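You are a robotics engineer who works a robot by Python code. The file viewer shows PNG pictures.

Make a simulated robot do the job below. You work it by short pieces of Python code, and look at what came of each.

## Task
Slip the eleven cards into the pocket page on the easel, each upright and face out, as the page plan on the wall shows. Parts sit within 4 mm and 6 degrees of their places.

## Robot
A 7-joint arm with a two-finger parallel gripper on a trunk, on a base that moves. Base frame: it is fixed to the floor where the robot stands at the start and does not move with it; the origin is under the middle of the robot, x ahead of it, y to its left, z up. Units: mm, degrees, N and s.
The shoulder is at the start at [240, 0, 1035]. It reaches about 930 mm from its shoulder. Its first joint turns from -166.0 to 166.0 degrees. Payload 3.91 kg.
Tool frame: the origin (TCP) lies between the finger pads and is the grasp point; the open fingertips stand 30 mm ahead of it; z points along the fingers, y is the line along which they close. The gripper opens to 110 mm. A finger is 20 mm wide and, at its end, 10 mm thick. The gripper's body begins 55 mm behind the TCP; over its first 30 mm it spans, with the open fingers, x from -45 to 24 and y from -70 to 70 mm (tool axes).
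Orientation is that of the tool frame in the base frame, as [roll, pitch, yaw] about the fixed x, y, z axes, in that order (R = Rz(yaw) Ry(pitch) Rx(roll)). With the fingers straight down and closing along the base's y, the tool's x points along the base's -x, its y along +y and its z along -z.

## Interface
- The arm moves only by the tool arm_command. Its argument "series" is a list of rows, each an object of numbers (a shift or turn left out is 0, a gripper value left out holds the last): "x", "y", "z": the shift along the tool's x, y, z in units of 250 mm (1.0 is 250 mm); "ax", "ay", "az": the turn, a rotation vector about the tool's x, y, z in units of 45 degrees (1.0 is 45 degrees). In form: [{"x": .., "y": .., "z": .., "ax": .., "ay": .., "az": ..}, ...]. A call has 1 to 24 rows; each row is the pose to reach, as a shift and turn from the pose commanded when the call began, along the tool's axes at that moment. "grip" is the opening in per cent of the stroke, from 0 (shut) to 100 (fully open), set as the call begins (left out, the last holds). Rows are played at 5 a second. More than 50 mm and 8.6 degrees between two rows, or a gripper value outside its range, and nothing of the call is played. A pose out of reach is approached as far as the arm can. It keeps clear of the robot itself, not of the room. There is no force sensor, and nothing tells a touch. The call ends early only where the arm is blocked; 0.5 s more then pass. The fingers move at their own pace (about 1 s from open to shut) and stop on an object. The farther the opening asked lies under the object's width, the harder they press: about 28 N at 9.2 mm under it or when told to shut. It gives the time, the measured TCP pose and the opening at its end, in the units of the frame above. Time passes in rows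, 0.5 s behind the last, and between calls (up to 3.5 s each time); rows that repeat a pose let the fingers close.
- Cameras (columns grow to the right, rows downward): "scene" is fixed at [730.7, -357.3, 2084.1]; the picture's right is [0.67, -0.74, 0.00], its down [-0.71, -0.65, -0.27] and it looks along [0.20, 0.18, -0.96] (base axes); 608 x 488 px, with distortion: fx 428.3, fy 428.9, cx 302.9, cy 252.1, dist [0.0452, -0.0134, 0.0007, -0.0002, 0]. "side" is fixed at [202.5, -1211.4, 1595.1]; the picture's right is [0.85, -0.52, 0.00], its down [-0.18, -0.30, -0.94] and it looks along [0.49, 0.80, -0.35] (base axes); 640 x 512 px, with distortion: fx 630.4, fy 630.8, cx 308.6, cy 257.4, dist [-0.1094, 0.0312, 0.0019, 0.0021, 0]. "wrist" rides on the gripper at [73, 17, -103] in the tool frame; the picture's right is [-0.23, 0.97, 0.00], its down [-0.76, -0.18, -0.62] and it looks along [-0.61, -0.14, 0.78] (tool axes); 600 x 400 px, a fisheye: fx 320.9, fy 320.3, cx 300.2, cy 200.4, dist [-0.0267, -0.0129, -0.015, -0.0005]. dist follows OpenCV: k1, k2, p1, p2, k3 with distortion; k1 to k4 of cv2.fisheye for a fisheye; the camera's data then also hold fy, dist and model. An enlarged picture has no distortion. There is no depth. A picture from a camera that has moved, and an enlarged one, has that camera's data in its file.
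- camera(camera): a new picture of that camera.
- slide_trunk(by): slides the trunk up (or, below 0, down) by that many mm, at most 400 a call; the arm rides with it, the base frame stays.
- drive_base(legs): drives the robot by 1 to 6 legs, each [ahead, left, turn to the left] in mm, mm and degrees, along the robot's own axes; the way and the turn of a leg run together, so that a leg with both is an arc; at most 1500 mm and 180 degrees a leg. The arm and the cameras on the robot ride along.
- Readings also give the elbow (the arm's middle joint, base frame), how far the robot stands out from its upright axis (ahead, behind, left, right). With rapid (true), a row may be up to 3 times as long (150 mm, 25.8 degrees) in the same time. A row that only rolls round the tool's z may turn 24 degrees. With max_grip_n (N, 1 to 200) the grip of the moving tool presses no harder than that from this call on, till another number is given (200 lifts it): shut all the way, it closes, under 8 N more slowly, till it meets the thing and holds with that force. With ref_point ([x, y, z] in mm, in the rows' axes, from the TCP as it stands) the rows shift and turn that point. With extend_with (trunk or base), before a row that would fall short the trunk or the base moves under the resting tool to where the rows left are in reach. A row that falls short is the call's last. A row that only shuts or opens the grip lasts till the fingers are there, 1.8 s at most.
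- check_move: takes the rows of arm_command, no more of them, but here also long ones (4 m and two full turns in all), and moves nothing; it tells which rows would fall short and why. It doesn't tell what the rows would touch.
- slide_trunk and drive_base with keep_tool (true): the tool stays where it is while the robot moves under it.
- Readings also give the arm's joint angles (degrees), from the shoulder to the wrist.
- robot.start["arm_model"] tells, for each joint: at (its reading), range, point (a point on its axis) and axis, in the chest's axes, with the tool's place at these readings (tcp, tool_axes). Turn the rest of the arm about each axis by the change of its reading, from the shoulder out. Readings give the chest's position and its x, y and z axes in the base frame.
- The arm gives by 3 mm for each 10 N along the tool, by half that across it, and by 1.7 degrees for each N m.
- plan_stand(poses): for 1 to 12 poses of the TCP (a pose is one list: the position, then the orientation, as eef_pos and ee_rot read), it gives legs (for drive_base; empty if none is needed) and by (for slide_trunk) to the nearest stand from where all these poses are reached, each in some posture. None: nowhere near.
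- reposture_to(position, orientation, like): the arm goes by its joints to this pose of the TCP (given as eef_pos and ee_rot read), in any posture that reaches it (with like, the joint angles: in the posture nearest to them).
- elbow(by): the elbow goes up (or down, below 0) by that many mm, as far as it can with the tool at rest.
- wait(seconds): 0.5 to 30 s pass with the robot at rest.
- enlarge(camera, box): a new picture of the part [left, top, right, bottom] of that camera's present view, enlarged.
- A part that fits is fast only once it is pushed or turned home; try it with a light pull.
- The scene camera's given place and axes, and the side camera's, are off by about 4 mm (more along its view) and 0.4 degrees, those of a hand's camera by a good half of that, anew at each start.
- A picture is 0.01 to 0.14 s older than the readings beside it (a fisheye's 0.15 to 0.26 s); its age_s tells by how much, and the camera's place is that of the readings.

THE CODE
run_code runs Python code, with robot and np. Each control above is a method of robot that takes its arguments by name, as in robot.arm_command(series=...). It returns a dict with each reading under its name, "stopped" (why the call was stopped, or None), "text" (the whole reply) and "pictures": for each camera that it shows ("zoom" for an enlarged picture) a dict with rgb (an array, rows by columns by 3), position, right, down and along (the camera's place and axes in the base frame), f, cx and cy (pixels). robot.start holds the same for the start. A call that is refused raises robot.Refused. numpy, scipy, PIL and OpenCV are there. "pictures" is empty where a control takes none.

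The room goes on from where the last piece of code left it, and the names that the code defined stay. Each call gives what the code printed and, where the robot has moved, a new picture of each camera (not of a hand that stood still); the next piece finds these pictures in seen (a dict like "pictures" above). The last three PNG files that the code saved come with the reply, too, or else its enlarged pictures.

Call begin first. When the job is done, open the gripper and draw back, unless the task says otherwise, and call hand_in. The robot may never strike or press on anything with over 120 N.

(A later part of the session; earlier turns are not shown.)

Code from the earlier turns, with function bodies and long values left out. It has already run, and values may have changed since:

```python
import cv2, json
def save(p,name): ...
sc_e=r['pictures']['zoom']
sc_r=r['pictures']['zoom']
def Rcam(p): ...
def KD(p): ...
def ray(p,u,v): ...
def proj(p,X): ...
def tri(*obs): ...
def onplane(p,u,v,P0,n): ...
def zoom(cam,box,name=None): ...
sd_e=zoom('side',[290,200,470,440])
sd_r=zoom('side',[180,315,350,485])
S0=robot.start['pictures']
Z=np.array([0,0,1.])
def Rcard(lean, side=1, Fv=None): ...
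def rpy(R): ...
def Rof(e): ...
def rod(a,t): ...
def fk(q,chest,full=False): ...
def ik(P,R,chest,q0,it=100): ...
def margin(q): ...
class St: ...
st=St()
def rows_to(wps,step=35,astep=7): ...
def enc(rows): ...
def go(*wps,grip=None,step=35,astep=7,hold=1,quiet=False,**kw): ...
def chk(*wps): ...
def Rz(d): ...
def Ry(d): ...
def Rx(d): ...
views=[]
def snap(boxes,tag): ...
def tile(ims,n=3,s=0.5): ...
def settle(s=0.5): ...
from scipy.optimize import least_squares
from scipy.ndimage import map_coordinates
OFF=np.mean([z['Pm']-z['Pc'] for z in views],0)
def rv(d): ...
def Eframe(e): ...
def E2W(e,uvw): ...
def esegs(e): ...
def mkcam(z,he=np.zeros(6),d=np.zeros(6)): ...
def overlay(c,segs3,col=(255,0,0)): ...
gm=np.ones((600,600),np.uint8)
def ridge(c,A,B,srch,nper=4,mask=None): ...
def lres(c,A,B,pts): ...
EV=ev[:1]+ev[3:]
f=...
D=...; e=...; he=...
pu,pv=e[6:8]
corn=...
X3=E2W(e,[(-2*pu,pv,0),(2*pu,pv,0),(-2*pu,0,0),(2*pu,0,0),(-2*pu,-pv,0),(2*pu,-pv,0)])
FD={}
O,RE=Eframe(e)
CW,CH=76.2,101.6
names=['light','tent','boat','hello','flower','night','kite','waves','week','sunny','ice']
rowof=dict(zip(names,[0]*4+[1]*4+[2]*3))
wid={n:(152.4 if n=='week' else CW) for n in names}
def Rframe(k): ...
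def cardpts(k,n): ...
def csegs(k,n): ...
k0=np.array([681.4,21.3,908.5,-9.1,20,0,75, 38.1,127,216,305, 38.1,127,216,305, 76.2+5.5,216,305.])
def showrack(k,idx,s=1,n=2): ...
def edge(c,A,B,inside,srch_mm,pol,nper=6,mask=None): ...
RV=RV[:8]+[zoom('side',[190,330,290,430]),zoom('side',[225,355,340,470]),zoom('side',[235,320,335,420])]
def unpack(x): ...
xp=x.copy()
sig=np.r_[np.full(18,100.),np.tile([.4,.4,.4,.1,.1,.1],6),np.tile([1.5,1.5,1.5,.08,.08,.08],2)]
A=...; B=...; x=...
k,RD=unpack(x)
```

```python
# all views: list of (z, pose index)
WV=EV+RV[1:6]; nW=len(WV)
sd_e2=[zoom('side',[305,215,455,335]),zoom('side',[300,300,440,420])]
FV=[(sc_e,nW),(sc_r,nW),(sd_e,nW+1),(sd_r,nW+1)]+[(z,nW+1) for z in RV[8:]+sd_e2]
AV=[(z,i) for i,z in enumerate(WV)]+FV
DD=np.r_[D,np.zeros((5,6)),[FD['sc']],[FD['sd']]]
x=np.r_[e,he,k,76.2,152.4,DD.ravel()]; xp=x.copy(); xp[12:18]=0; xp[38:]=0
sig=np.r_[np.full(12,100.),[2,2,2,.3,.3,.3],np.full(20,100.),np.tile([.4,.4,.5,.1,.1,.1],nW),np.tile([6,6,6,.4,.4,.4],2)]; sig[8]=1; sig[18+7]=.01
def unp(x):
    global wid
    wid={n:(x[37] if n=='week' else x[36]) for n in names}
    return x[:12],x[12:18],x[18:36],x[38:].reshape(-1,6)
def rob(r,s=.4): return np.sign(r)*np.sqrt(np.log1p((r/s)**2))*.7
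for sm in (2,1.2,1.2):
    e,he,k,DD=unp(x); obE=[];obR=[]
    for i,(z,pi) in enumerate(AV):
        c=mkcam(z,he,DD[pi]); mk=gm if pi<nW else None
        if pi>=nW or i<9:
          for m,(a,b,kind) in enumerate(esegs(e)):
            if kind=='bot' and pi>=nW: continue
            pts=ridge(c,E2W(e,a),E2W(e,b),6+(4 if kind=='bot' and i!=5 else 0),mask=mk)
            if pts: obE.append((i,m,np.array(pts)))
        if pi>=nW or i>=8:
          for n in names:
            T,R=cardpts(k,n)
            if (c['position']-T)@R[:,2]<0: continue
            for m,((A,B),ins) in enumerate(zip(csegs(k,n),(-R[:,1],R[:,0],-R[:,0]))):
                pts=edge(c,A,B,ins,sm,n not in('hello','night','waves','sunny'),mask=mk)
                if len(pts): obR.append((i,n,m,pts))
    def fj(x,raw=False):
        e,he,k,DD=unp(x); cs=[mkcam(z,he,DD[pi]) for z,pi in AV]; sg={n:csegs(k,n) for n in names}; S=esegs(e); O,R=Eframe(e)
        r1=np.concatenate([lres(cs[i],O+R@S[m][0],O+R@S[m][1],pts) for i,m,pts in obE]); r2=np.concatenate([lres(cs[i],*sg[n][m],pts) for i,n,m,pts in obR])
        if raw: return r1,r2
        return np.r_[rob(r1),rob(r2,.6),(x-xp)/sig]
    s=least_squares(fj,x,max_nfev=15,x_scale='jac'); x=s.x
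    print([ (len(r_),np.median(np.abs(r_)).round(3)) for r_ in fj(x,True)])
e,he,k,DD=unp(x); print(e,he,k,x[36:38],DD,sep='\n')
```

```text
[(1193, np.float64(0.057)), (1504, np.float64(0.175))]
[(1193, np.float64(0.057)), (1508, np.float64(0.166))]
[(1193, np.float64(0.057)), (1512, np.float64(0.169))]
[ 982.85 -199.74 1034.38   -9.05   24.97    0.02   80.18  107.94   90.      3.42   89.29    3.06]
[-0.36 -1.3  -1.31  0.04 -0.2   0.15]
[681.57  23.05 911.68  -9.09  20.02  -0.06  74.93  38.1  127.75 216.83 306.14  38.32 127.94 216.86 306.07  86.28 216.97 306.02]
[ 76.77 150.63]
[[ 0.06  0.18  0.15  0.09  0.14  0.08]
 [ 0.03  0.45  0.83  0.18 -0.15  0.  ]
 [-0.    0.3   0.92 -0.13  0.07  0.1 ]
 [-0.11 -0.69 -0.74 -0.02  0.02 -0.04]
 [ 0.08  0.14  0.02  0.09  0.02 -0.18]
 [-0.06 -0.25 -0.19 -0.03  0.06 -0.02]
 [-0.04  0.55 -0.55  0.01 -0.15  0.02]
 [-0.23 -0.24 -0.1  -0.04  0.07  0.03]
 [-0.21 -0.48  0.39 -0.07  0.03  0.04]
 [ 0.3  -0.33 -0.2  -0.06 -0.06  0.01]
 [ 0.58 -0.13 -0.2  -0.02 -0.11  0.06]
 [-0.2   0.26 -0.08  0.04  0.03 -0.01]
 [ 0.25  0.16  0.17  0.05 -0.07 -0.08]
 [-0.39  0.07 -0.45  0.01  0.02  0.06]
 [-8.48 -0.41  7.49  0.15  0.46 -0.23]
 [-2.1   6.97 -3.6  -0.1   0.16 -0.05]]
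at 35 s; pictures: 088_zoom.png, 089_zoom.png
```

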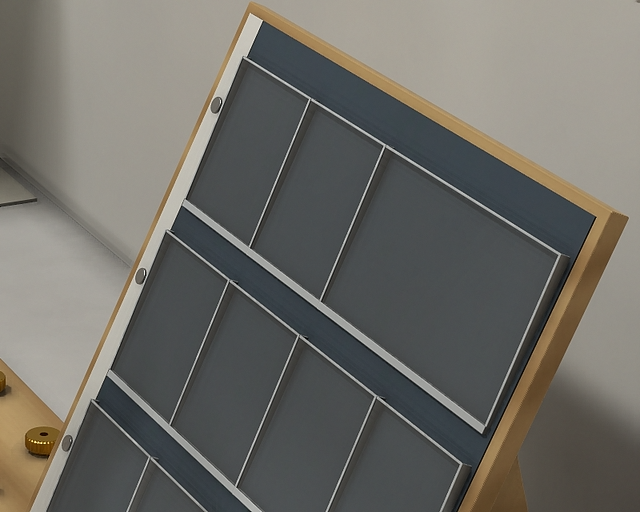

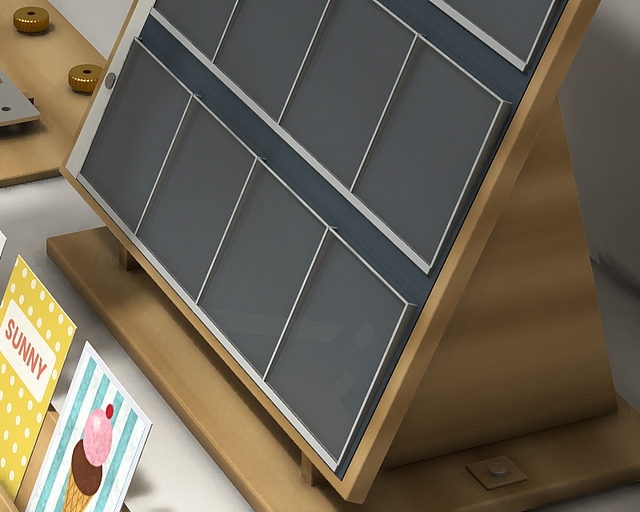

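```python
O,RE=Eframe(e); pu,pv=80.2,108.0
SD=DD[nW+1].copy(); SCD=DD[nW].copy()
def zoom_at(cam,X,half):
    base=S0[cam] if cam!='wrist' else None
    if cam=='wrist':
        base=dict(S0['wrist']); base.update(cam='wrist',Pc=st.P,Rc=st.R); base=mkcam(base,he)
    else: base=mkcam(base,d=SD if cam=='side' else SCD)
    p=proj(base,X)[0]; z=zoom(cam,[p[0]-half,p[1]-half*.8,p[0]+half,p[1]+half*.8])
    if cam=='wrist': z.update(cam='wrist',Pc=st.P.copy(),Rc=st.R.copy()); return mkcam(z,he)
    return mkcam(z,d=SD if cam=='side' else SCD)
def crop(c,X,half,s):
    p=proj(c,X)[0]; x0,y0=p[0]-half,p[1]-half
    d=dict(c); M=np.array([[s,0,-x0*s],[0,s,-y0*s]])
    d['rgb']=cv2.warpAffine(c['rgb'],M,(int(2*half*s),int(2*half*s)),flags=cv2.INTER_CUBIC)
    d['f']=c['f']*s; d['cx']=(c['cx']-x0)*s; d['cy']=(c['cy']-y0)*s; return d
ims=[]
for uvw in [(2*pu,0,0),(2*pu,-89,-4),(2*pu,pv,0)]:
    X=E2W(e,uvw); c=crop(zoom_at('side',X,40),X,60,5); u=2*pu+1; v=uvw[1]
    sg=[(E2W(e,(u,v+12,w)),E2W(e,(u,v+6,w))) for w in (0,-2,-4,-6,-8)]+[(E2W(e,(u,v+dv,-10)),E2W(e,(u,v+dv,-14))) for dv in (-4,0,4)]
    sg+=[(E2W(e,(u,v-8,w)),E2W(e,(u,v-12,w))) for w in (0,-2,-4,-6,-8)]
    ims.append(overlay(c,sg))
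save(tile(ims,3,1),'a.png')
```

```text
at 35 s; pictures: a.png
```

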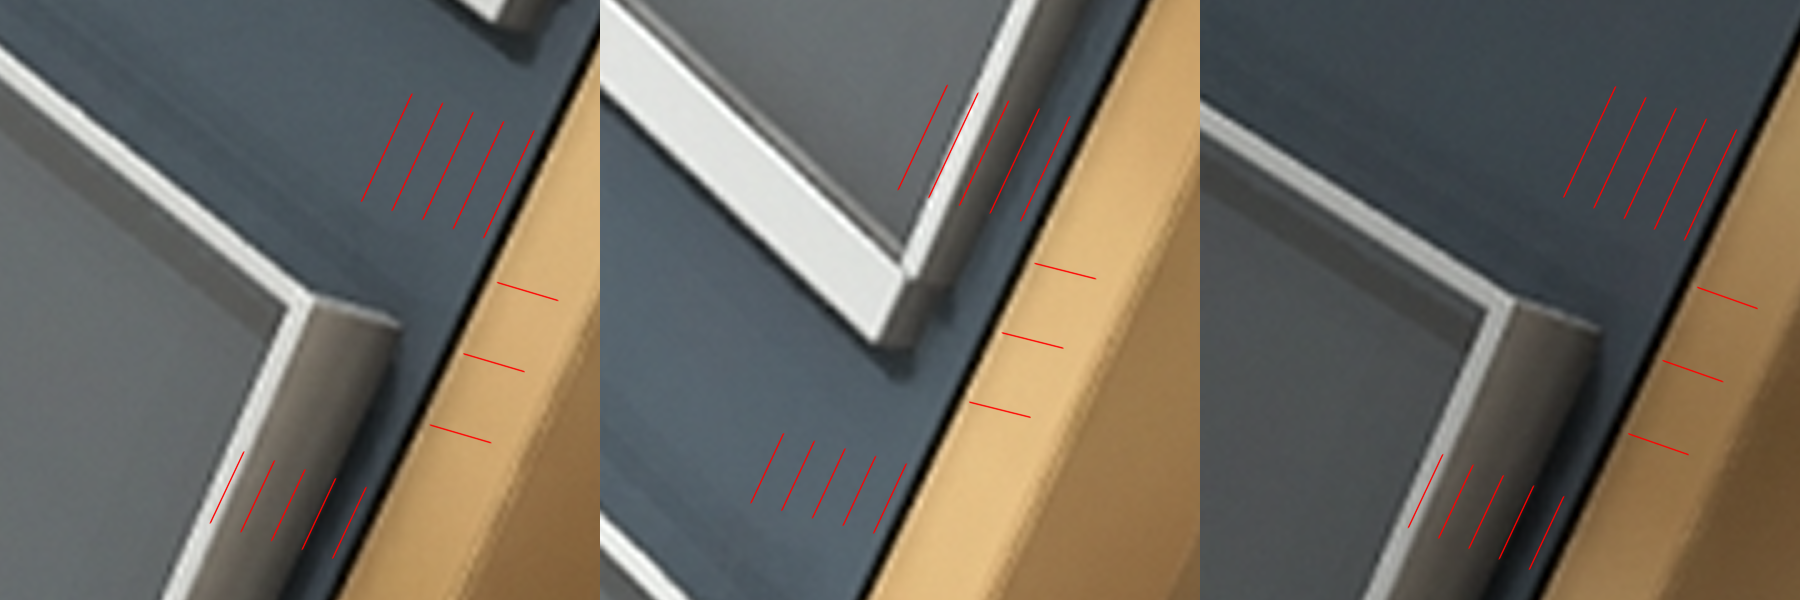

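```python
F=-np.cross(Z,-RE[:,0]); F/=np.linalg.norm(F); L=np.cross(Z,F); print(F,L)
go(((800,-230,1100),Rcard(0,-1)),grip=0); r=settle(1.0); print(r['opening'])
def T2W(p): return st.P+np.array(p,float)@st.R.T
def boxsegs(x0,x1,y0,y1,z0,z1):
    S=[]
    for a in (y0,y1):
        for b in (z0,z1): S.append(((x0,a,b),(x1,a,b)))
    for a in (x0,x1):
        for b in (z0,z1): S.append(((a,y0,b),(a,y1,b)))
        for b in (y0,y1): S.append(((a,b,z0),(a,b,z1)))
    return [(T2W(a),T2W(b)) for a,b in S]
c=zoom_at('side',T2W((0,0,-55)),60); c2=zoom_at('side',T2W((0,0,15)),40); cw=zoom_at('wrist',T2W((0,0,15)),60)
fs=boxsegs(-10,10,-10,10,10,30)+boxsegs(-10,10,0,0,10,30)
save(overlay(c,boxsegs(-45,24,-70,70,-85,-55)),'a.png'); save(overlay(crop(c2,T2W((0,0,15)),100,3),fs),'b.png'); save(overlay(cw,fs),'c.png')
```

```text
[ 0.99 -0.16 -0.  ] [ 0.16  0.99 -0.  ]
at [ 800. -230. 1100.] err [0.9 0.3 1. ] [-0.05  0.31 -0.04] open 0.0 q [-49. 110.  73. 129.  63.  90.  17.] elb [ 721.  121. 1286.]
0.0
at 39 s; pictures: scene, wrist, side, a.png, b.png, c.png
```

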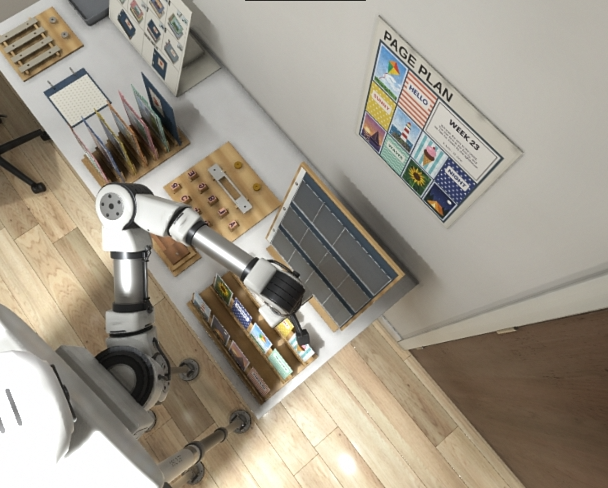

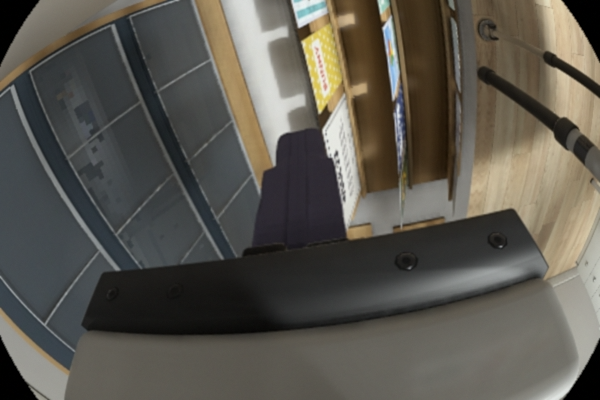

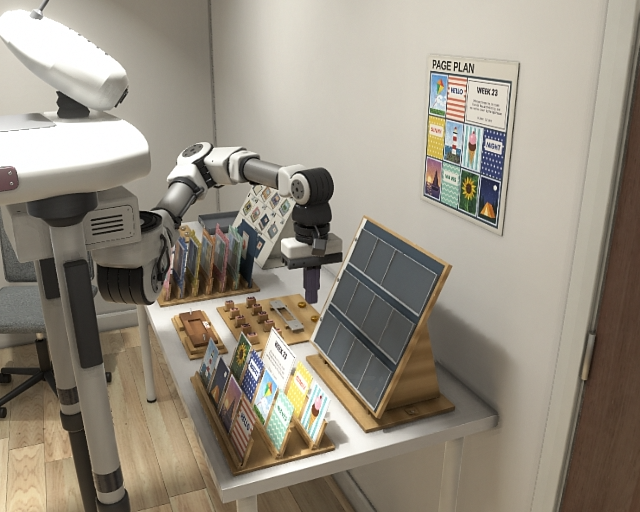

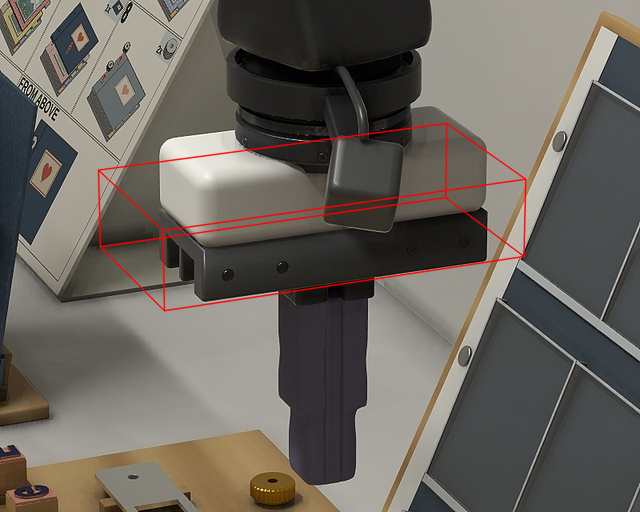

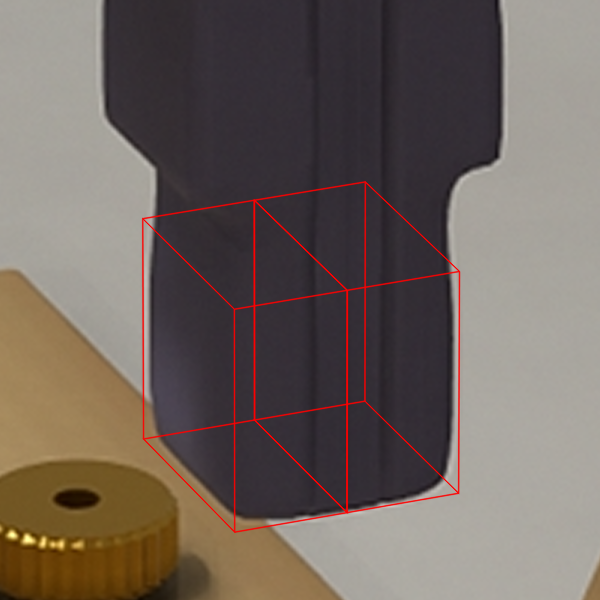

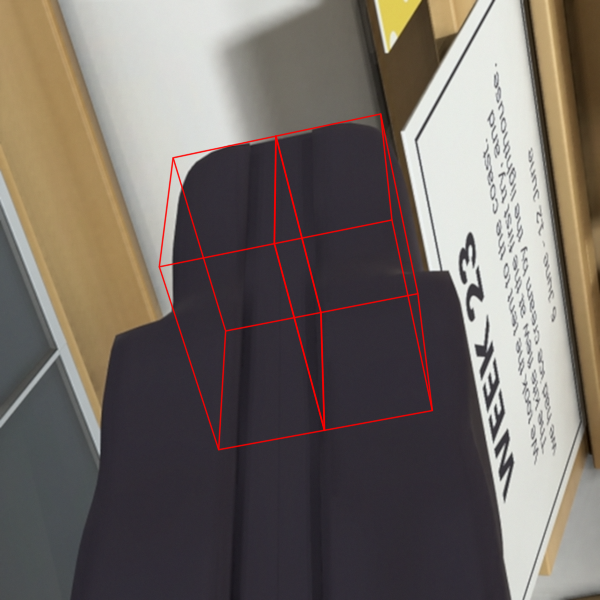

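```python
wid={n:(152.4 if n=='week' else 76.2) for n in names}
OV=14.0  # fingertip overlap on the card
def toolR(Rk): # Rk columns: right, up, face normal -> tool x=right, z=down, y=normal(front)
    x_=Rk[:,0]; z_=-Rk[:,1]; return np.array([x_,np.cross(z_,x_),z_]).T
def pickpose(n,up=0,front=0):
    T,Rk=cardpts(k,n); return T+Rk[:,1]*(30-OV+up)+Rk[:,2]*front, toolR(Rk)
P,R=pickpose('ice'); print(P,R,Rcard(20,-1))
chk(pickpose('ice',80),pickpose('ice'))
go(pickpose('ice',80),grip=18); go(pickpose('ice',24),step=15); r=settle()
def cardbox(n):
    T,Rk=cardpts(k,n); w=wid[n]/2; c_=[T+Rk@p for p in ([-w,0,0],[w,0,0],[w,-CH,0],[-w,-CH,0])]
    return [(c_[i],c_[(i+1)%4]) for i in range(4)]
cw=zoom_at('wrist',T2W((0,0,45)),90); c=zoom_at('side',T2W((0,0,45)),45)
save(overlay(cw,cardbox('ice')),'a.png'); save(overlay(c,cardbox('ice')),'b.png')
```

```text
[ 786.74 -303.62  926.99] [[-0.16 -0.93 -0.34]
 [-0.99  0.15  0.05]
 [ 0.    0.34 -0.94]] [[-0.16 -0.93 -0.34]
 [-0.99  0.15  0.05]
 [ 0.    0.34 -0.94]]
every row is in reach
at [ 813.8  -307.87 1002.16] err [ 0.1  -0.13  0.64] [ 0.23 -0.16 -0.03] open 20.1 q [-29. 102.  92. 113.  61.  90.  17.] elb [ 804.   33. 1224.]
at [ 794.86 -304.89  949.54] err [ 0.34 -0.81  0.46] [ 0.23 -0.16 -0.03] open 20.1 q [-29.  98.  97. 117.  66.  85.  15.] elb [ 809.   36. 1204.]
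at 42 s; pictures: scene, wrist, side, a.png, b.png
```

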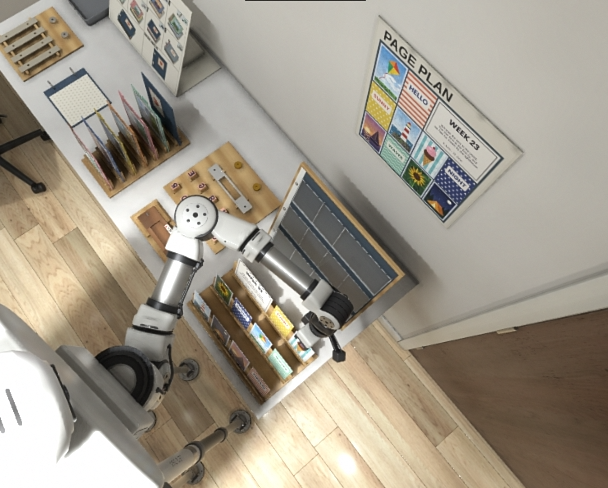

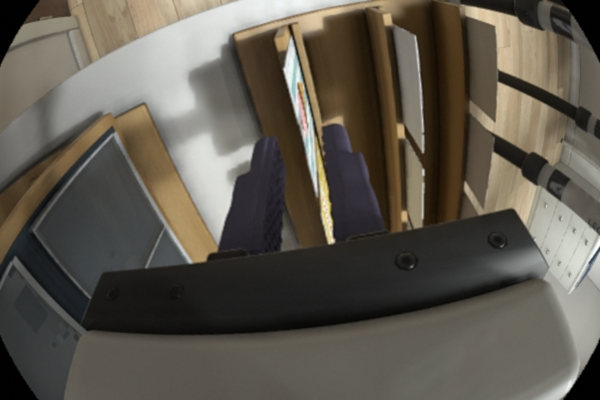

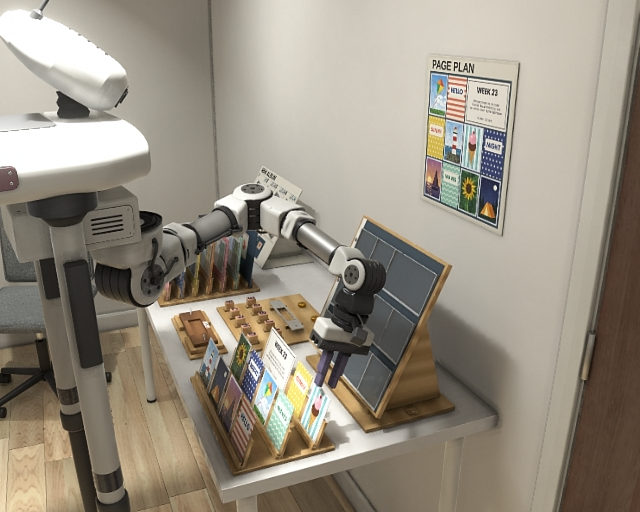

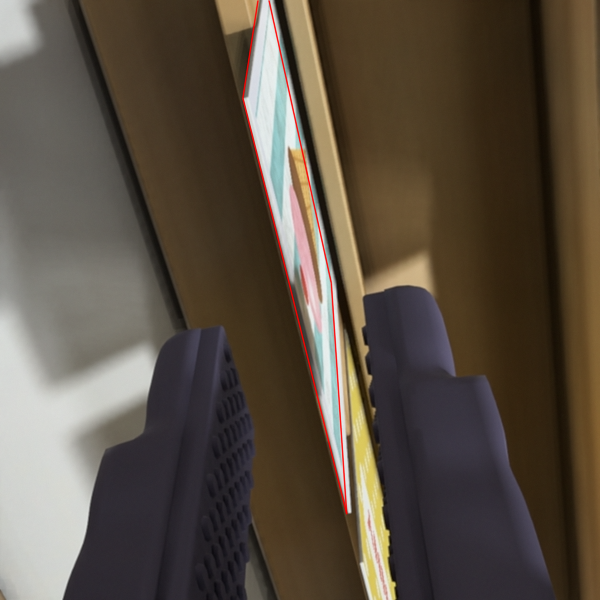

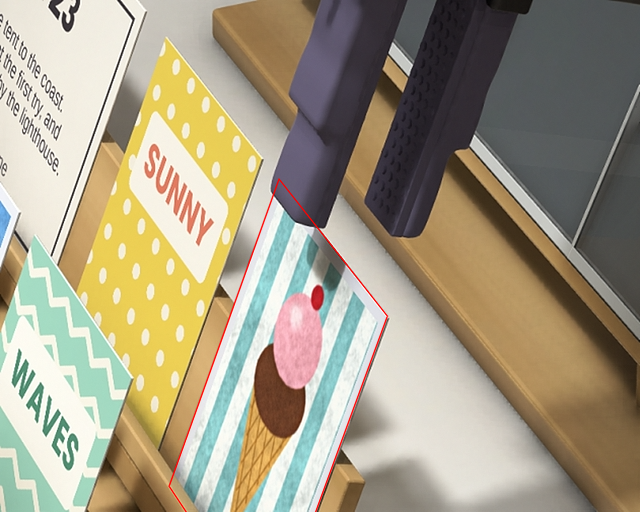

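```python
go(pickpose('ice',0,0.7),step=8,grip=10)
r=go(grip=0,hold=2,max_grip_n=20); r=settle()
print(r['opening'])
cw=zoom_at('wrist',T2W((0,0,45)),90); save(overlay(cw,cardbox('ice')),'a.png')
go(pickpose('ice',20,0.7),step=7); go(pickpose('ice',120,0.7),step=25); r=settle()
def heldbox(w=76.2,dx=0,dz=0):
    z0=30-OV+dz; c_=[T2W(p) for p in ([dx-w/2,0,z0],[dx+w/2,0,z0],[dx+w/2,0,z0+CH],[dx-w/2,0,z0+CH])]
    return [(c_[i],c_[(i+1)%4]) for i in range(4)]
cw=zoom_at('wrist',T2W((0,0,55)),90); c=zoom_at('side',T2W((0,0,60)),45)
save(overlay(cw,heldbox()),'b.png'); save(overlay(c,heldbox()),'c.png')
```

```text
at [ 786.09 -303.51  927.23] err [ 1.31 -1.59  0.87] [-0.07 -0.11 -0.03] open 11.2 q [-29.  97.  99. 118.  69.  83.  14.] elb [ 811.   34. 1193.]
at [ 786.09 -303.51  927.23] err [ 1.41 -1.59  0.97] [-0.07 -0.11 -0.03] open 0.4 q [-29.  97.  99. 118.  69.  83.  14.] elb [ 811.   34. 1193.]
0.4
at [ 792.86 -304.58  946.02] err [ 1.54 -0.72  0.08] [-0.07 -0.11 -0.03] open 0.4 q [-29.  98.  97. 117.  67.  85.  15.] elb [ 808.   35. 1199.]
at [ 826.68 -309.89 1039.98] err [ 0.52 -0.81  1.82] [-0.17 -0.1  -0.03] open 0.4 q [-29. 104.  88. 109.  57.  94.  19.] elb [ 804.   28. 1240.]
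at 52 s; pictures: scene, wrist, side, a.png, b.png, c.png
```

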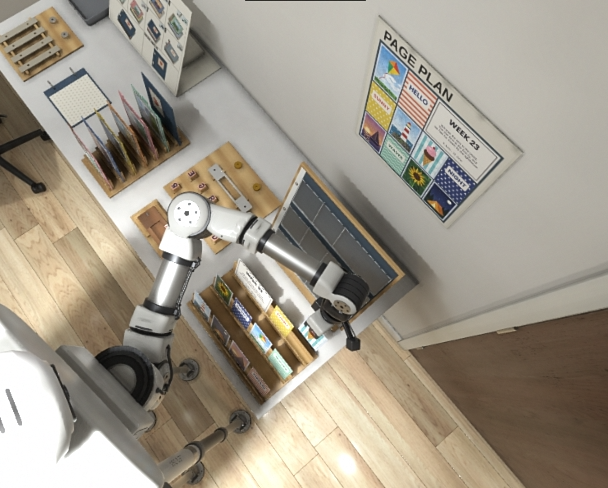

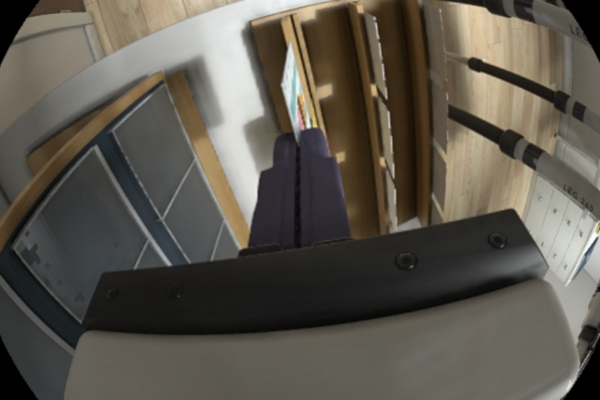

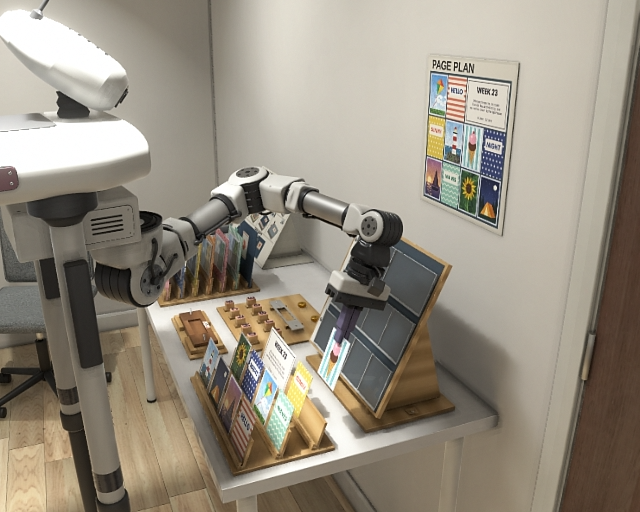

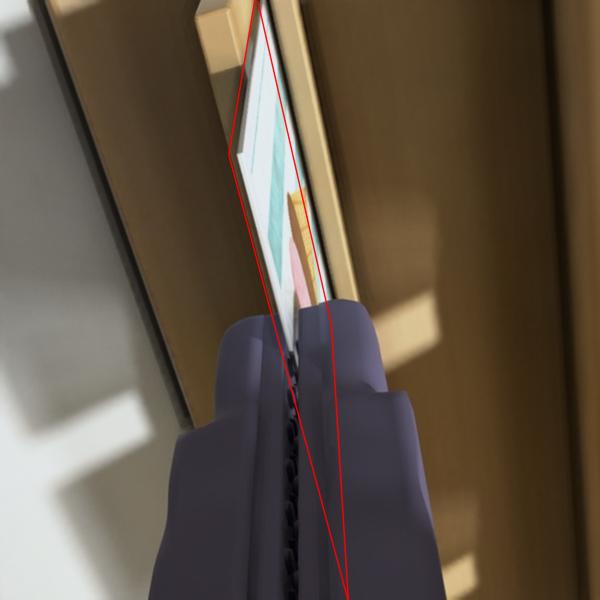

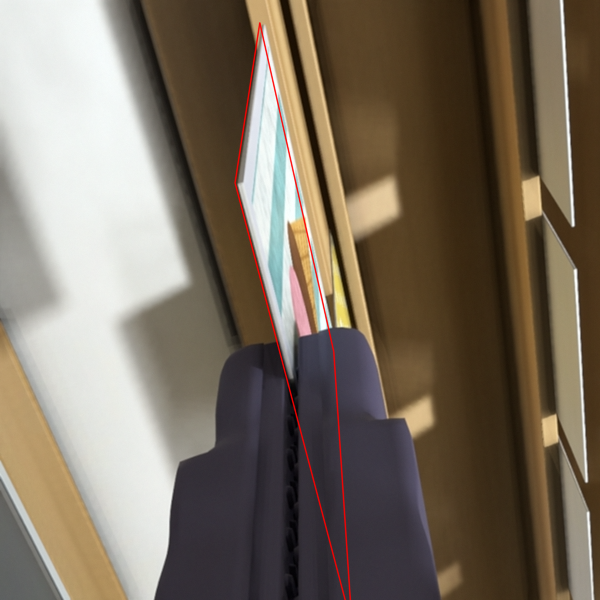

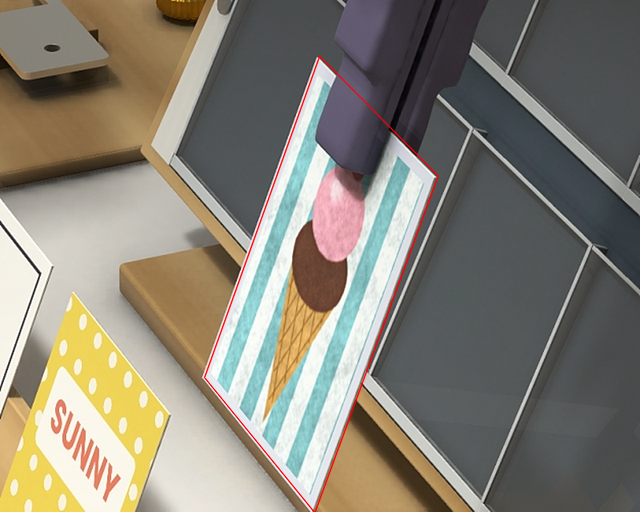

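```python
slot=dict(kite=(0,-1.5),hello=(0,-.5),week=(0,1.0),sunny=(1,-1.5),light=(1,-.5),ice=(1,.5),night=(1,1.5),boat=(2,-1.5),waves=(2,-.5),flower=(2,.5),tent=(2,1.5))
WP=-5.7
corr=np.zeros(3)
def placepose(n,dv,w,th,du=0,up=0):
    i,j=slot[n]; B=E2W(e,np.array([j*pu+du,(1-i)*pv+dv,w])+corr); t=np.radians(th)
    upv=RE[:,1]*np.cos(t)+RE[:,2]*np.sin(t); Rk=np.array([RE[:,0],upv,np.cross(RE[:,0],upv)]).T
    return B+upv*(CH+30-OV+up),toolR(Rk)
def mouth(n):
    i,j=slot[n]; v=(1-i)*pv; h=(pu if n=='week' else pu/2); a,b=j*pu-h,j*pu+h
    return [(E2W(e,p),E2W(e,q)) for p,q in [((a,v,0),(b,v,0)),((a,v,0),(a,v,WP)),((b,v,0),(b,v,WP)),((a,v,WP),(b,v,WP))]]
def look(n,ov=True):
    i,j=slot[n]; v=(1-i)*pv; h=wid[n]/2
    cw=zoom_at('wrist',E2W(e,(j*pu+h*.6,v+3,-3)),50); c=zoom_at('side',E2W(e,(j*pu,v+8,0)),32 if n!='week' else 50)
    a,b=cw['rgb'],c['rgb']
    if ov:
        a=overlay(dict(cw,rgb=overlay(cw,mouth(n),(0,255,0))),heldbox(wid[n])); b=overlay(dict(c,rgb=overlay(c,mouth(n),(0,255,0))),heldbox(wid[n]))
    save(tile([cw,c] ,2,1),'a.png'); save(tile([a,b],2,1),'b.png'); return cw,c
chk(placepose('ice',15,40,18),placepose('ice',-9,-5,18))
go(placepose('ice',15,40,18),step=25,astep=5); go(placepose('ice',8,2,18),step=10); settle()
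cw,c=look('ice')
```

```text
every row is in reach
at [ 961.07 -236.92 1181.58] err [ 1.03 -1.58  0.22] [ 0.02  0.23 -0.04] open 0.4 q [-32. 113.  79.  86.  62. 106.  39.] elb [ 778.   38. 1304.]
at [ 992.17 -241.87 1159.19] err [-0.27 -0.83 -0.79] [ 0.02  0.23 -0.04] open 0.4 q [-29. 111.  82.  81.  65. 105.  43.] elb [ 789.   23. 1287.]
at 56 s; pictures: scene, wrist, side, a.png, b.png
```

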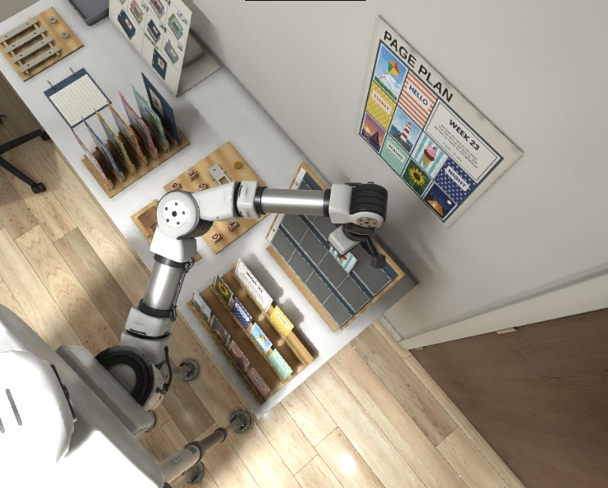

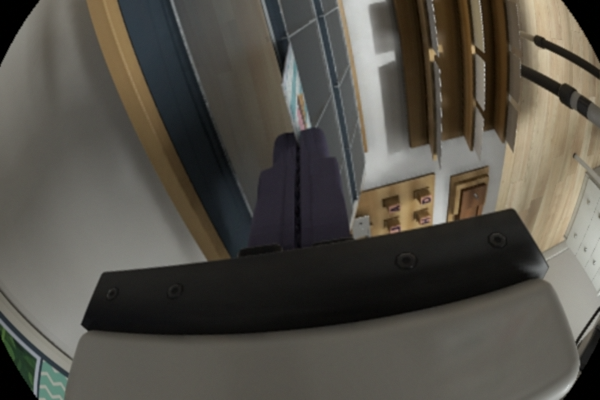

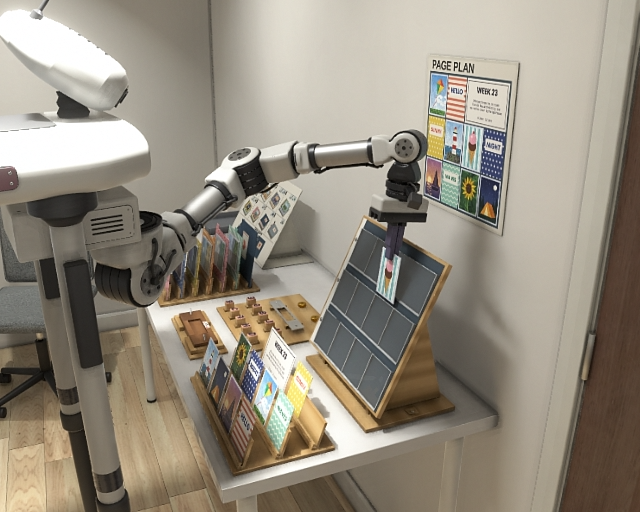

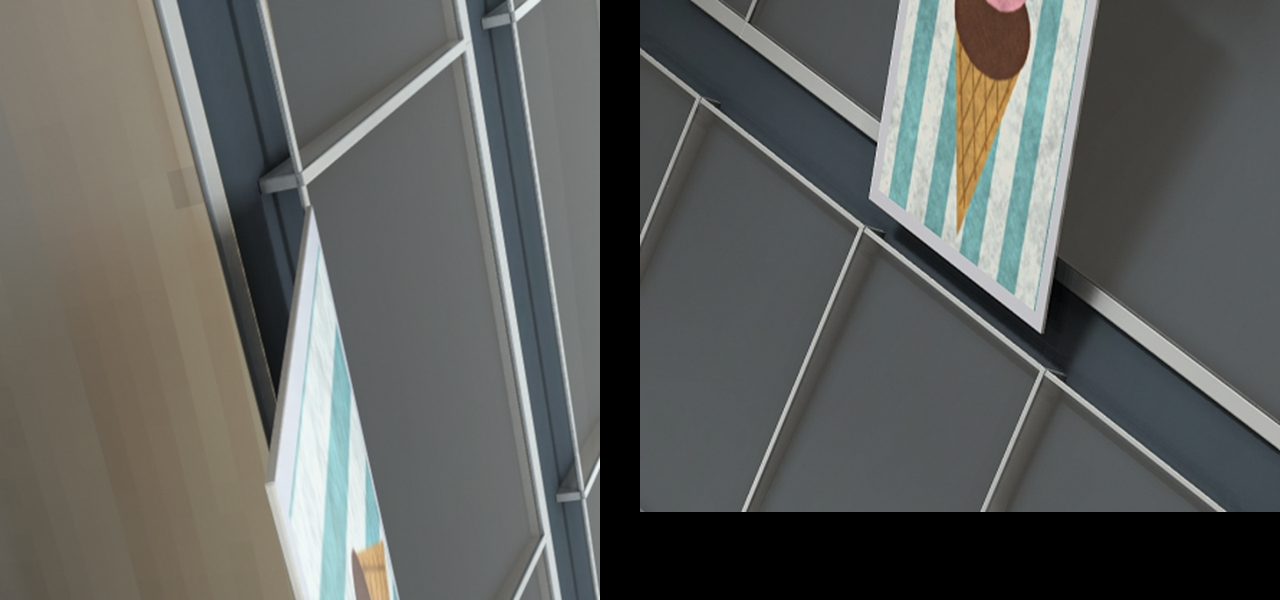

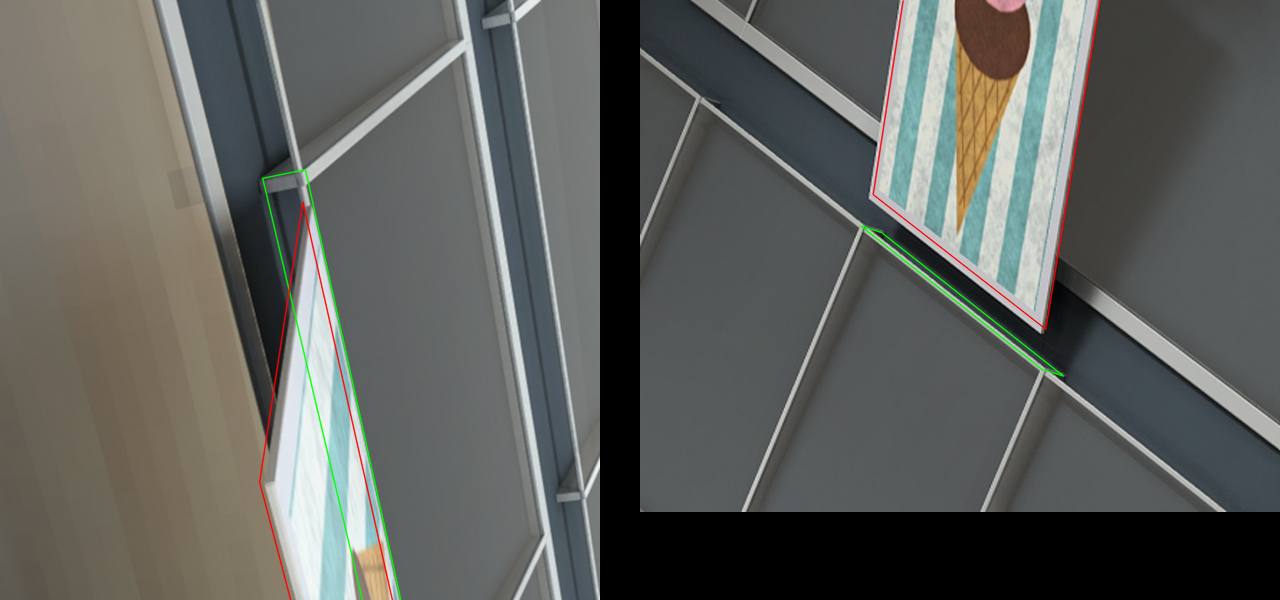

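```python
go(placepose('ice',4.5,-4.8,18),step=3); settle()
cw,c=look('ice')
```

```text
at [ 996.8  -242.61 1153.15] err [ 1.9  -0.49  0.15] [ 0.02  0.23 -0.04] open 0.4 q [-28. 110.  83.  80.  66. 105.  43.] elb [ 793.   22. 1282.]
at 58 s; pictures: scene, wrist, side, a.png, b.png
```

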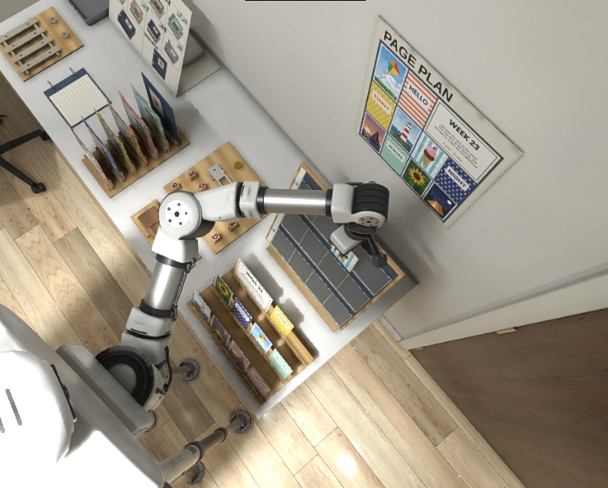

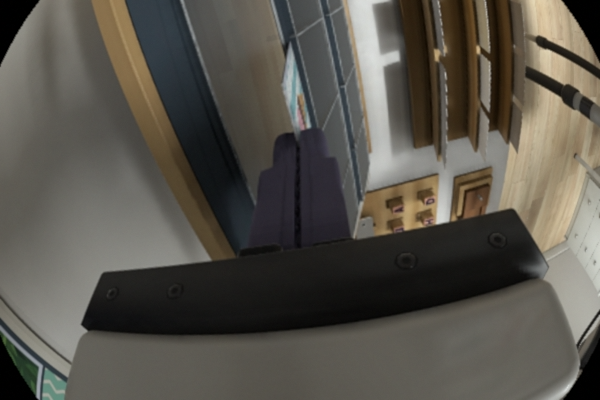

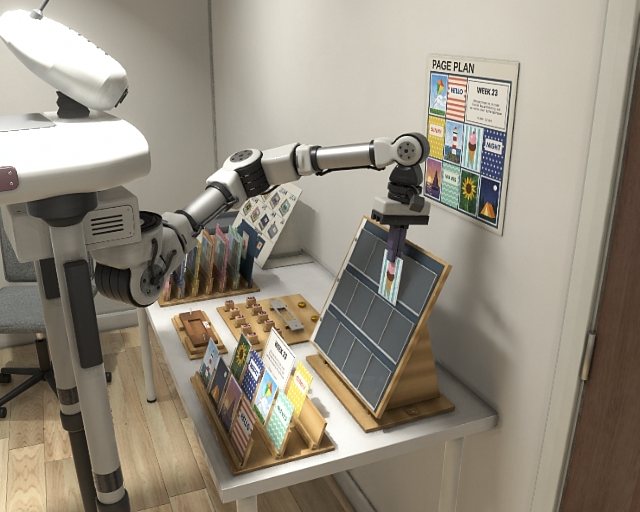

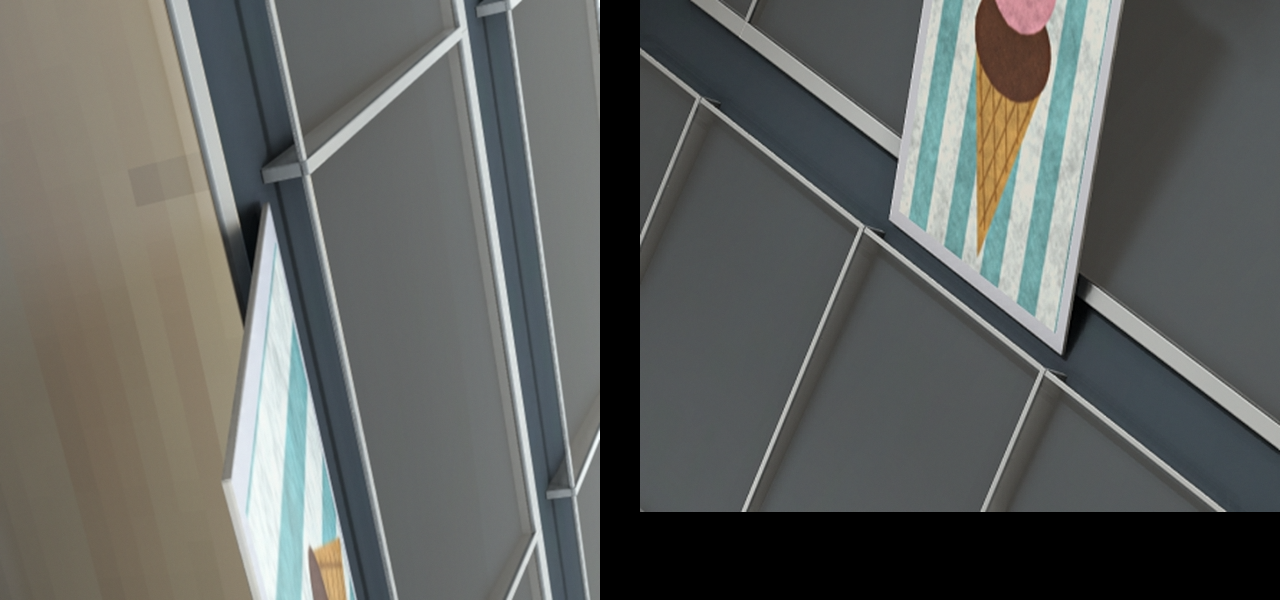

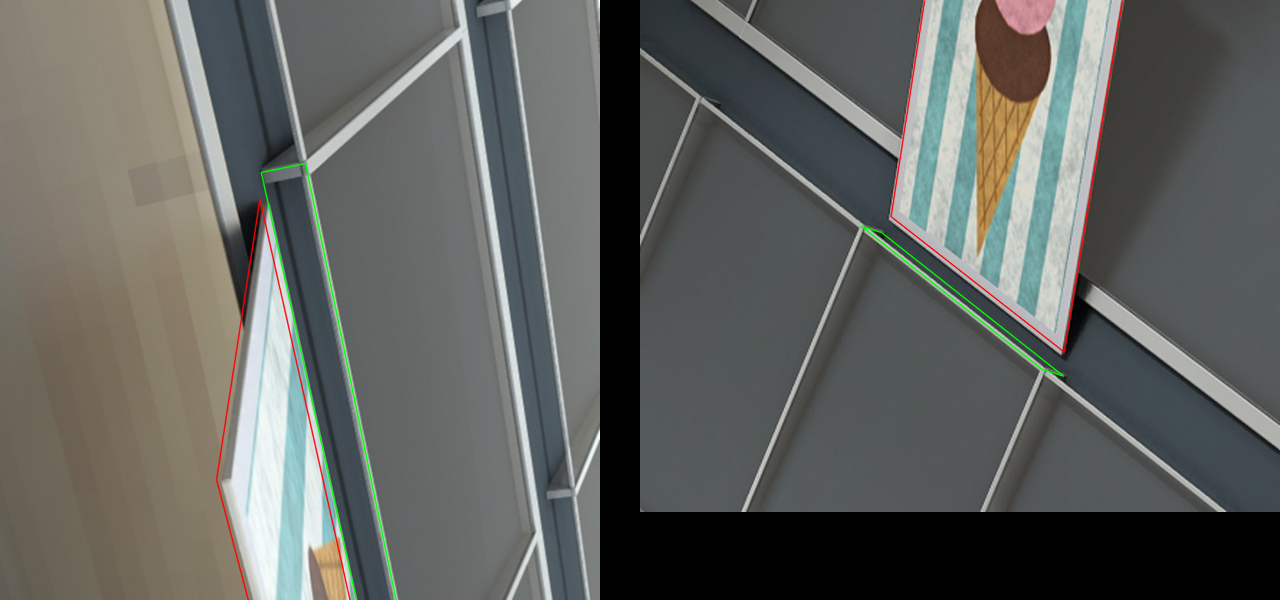

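```python
go(placepose('ice',-8.5,-5.1,18),step=2.5); settle()
cw,c=look('ice')
```

```text
at [ 991.65 -241.78 1141.24] err [1.25 0.98 0.16] [ 0.02  0.23 -0.04] open 0.4 q [-29. 110.  83.  83.  66. 104.  42.] elb [ 788.   26. 1277.]
at 60 s; pictures: scene, wrist, side, a.png, b.png
```

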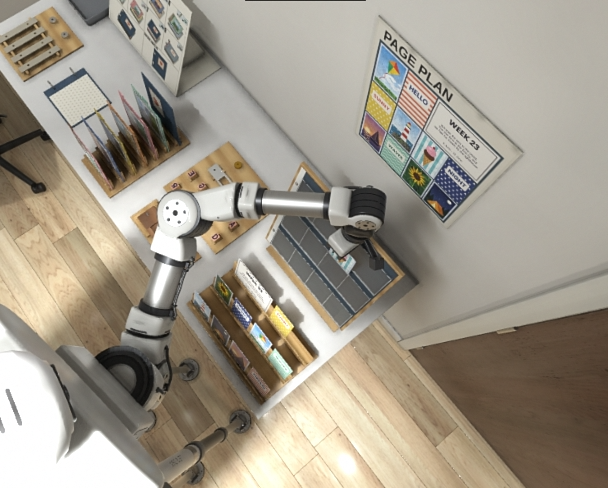

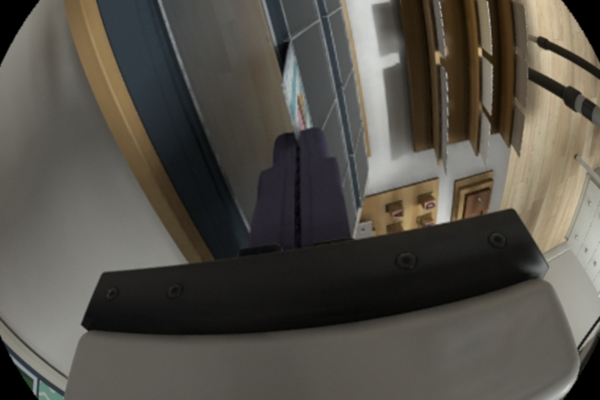

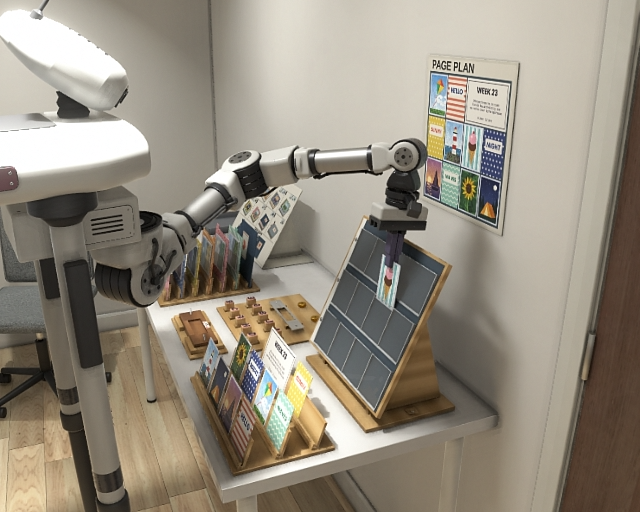

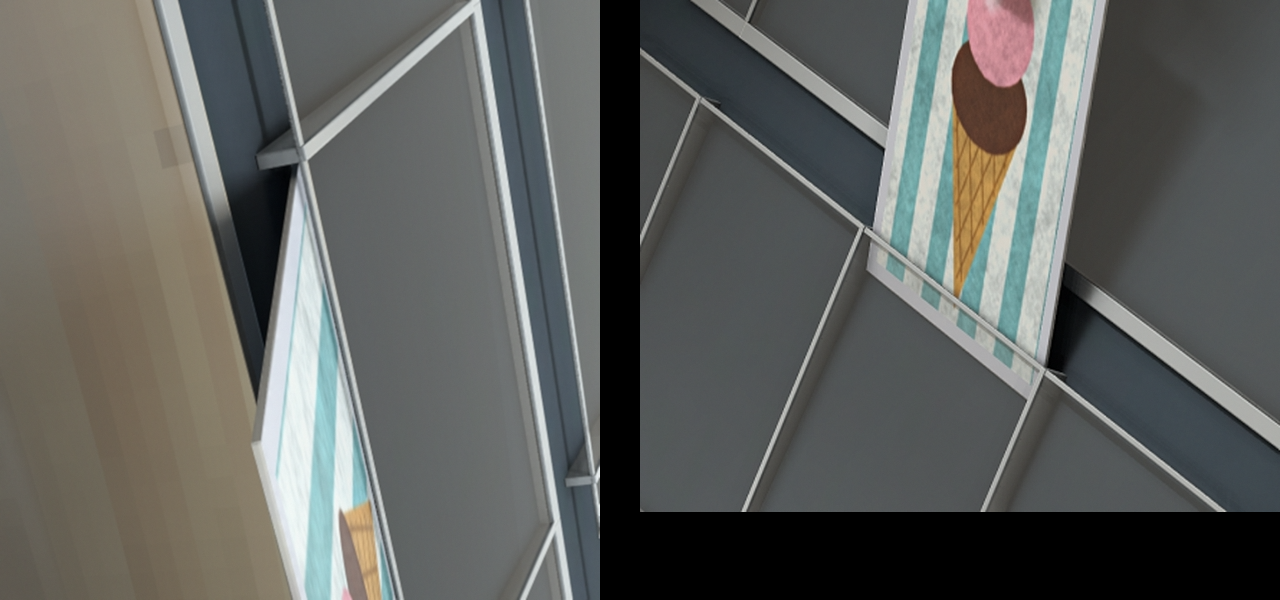

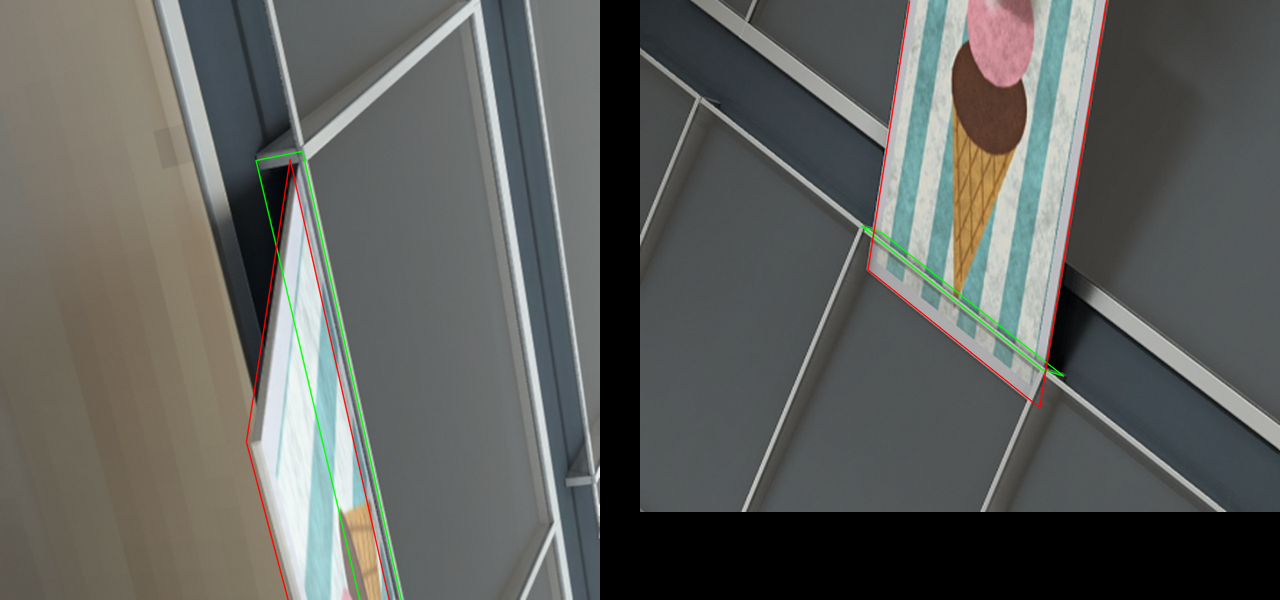

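```python
go(grip=7,hold=4); settle(1)
def lookslot(n,name='a.png'):
    i,j=slot[n]; v=(1-i)*pv
    c=zoom_at('side',E2W(e,(j*pu,v-25,0)),50); save(c,name); return c
c=lookslot('ice')
```

```text
at [ 991.65 -241.78 1141.24] err [1.25 1.08 0.36] [ 0.02  0.23 -0.04] open 7.1 q [-30. 110.  83.  83.  66. 104.  42.] elb [ 788.   26. 1277.]
at 62 s; pictures: scene, wrist, side, a.png
```

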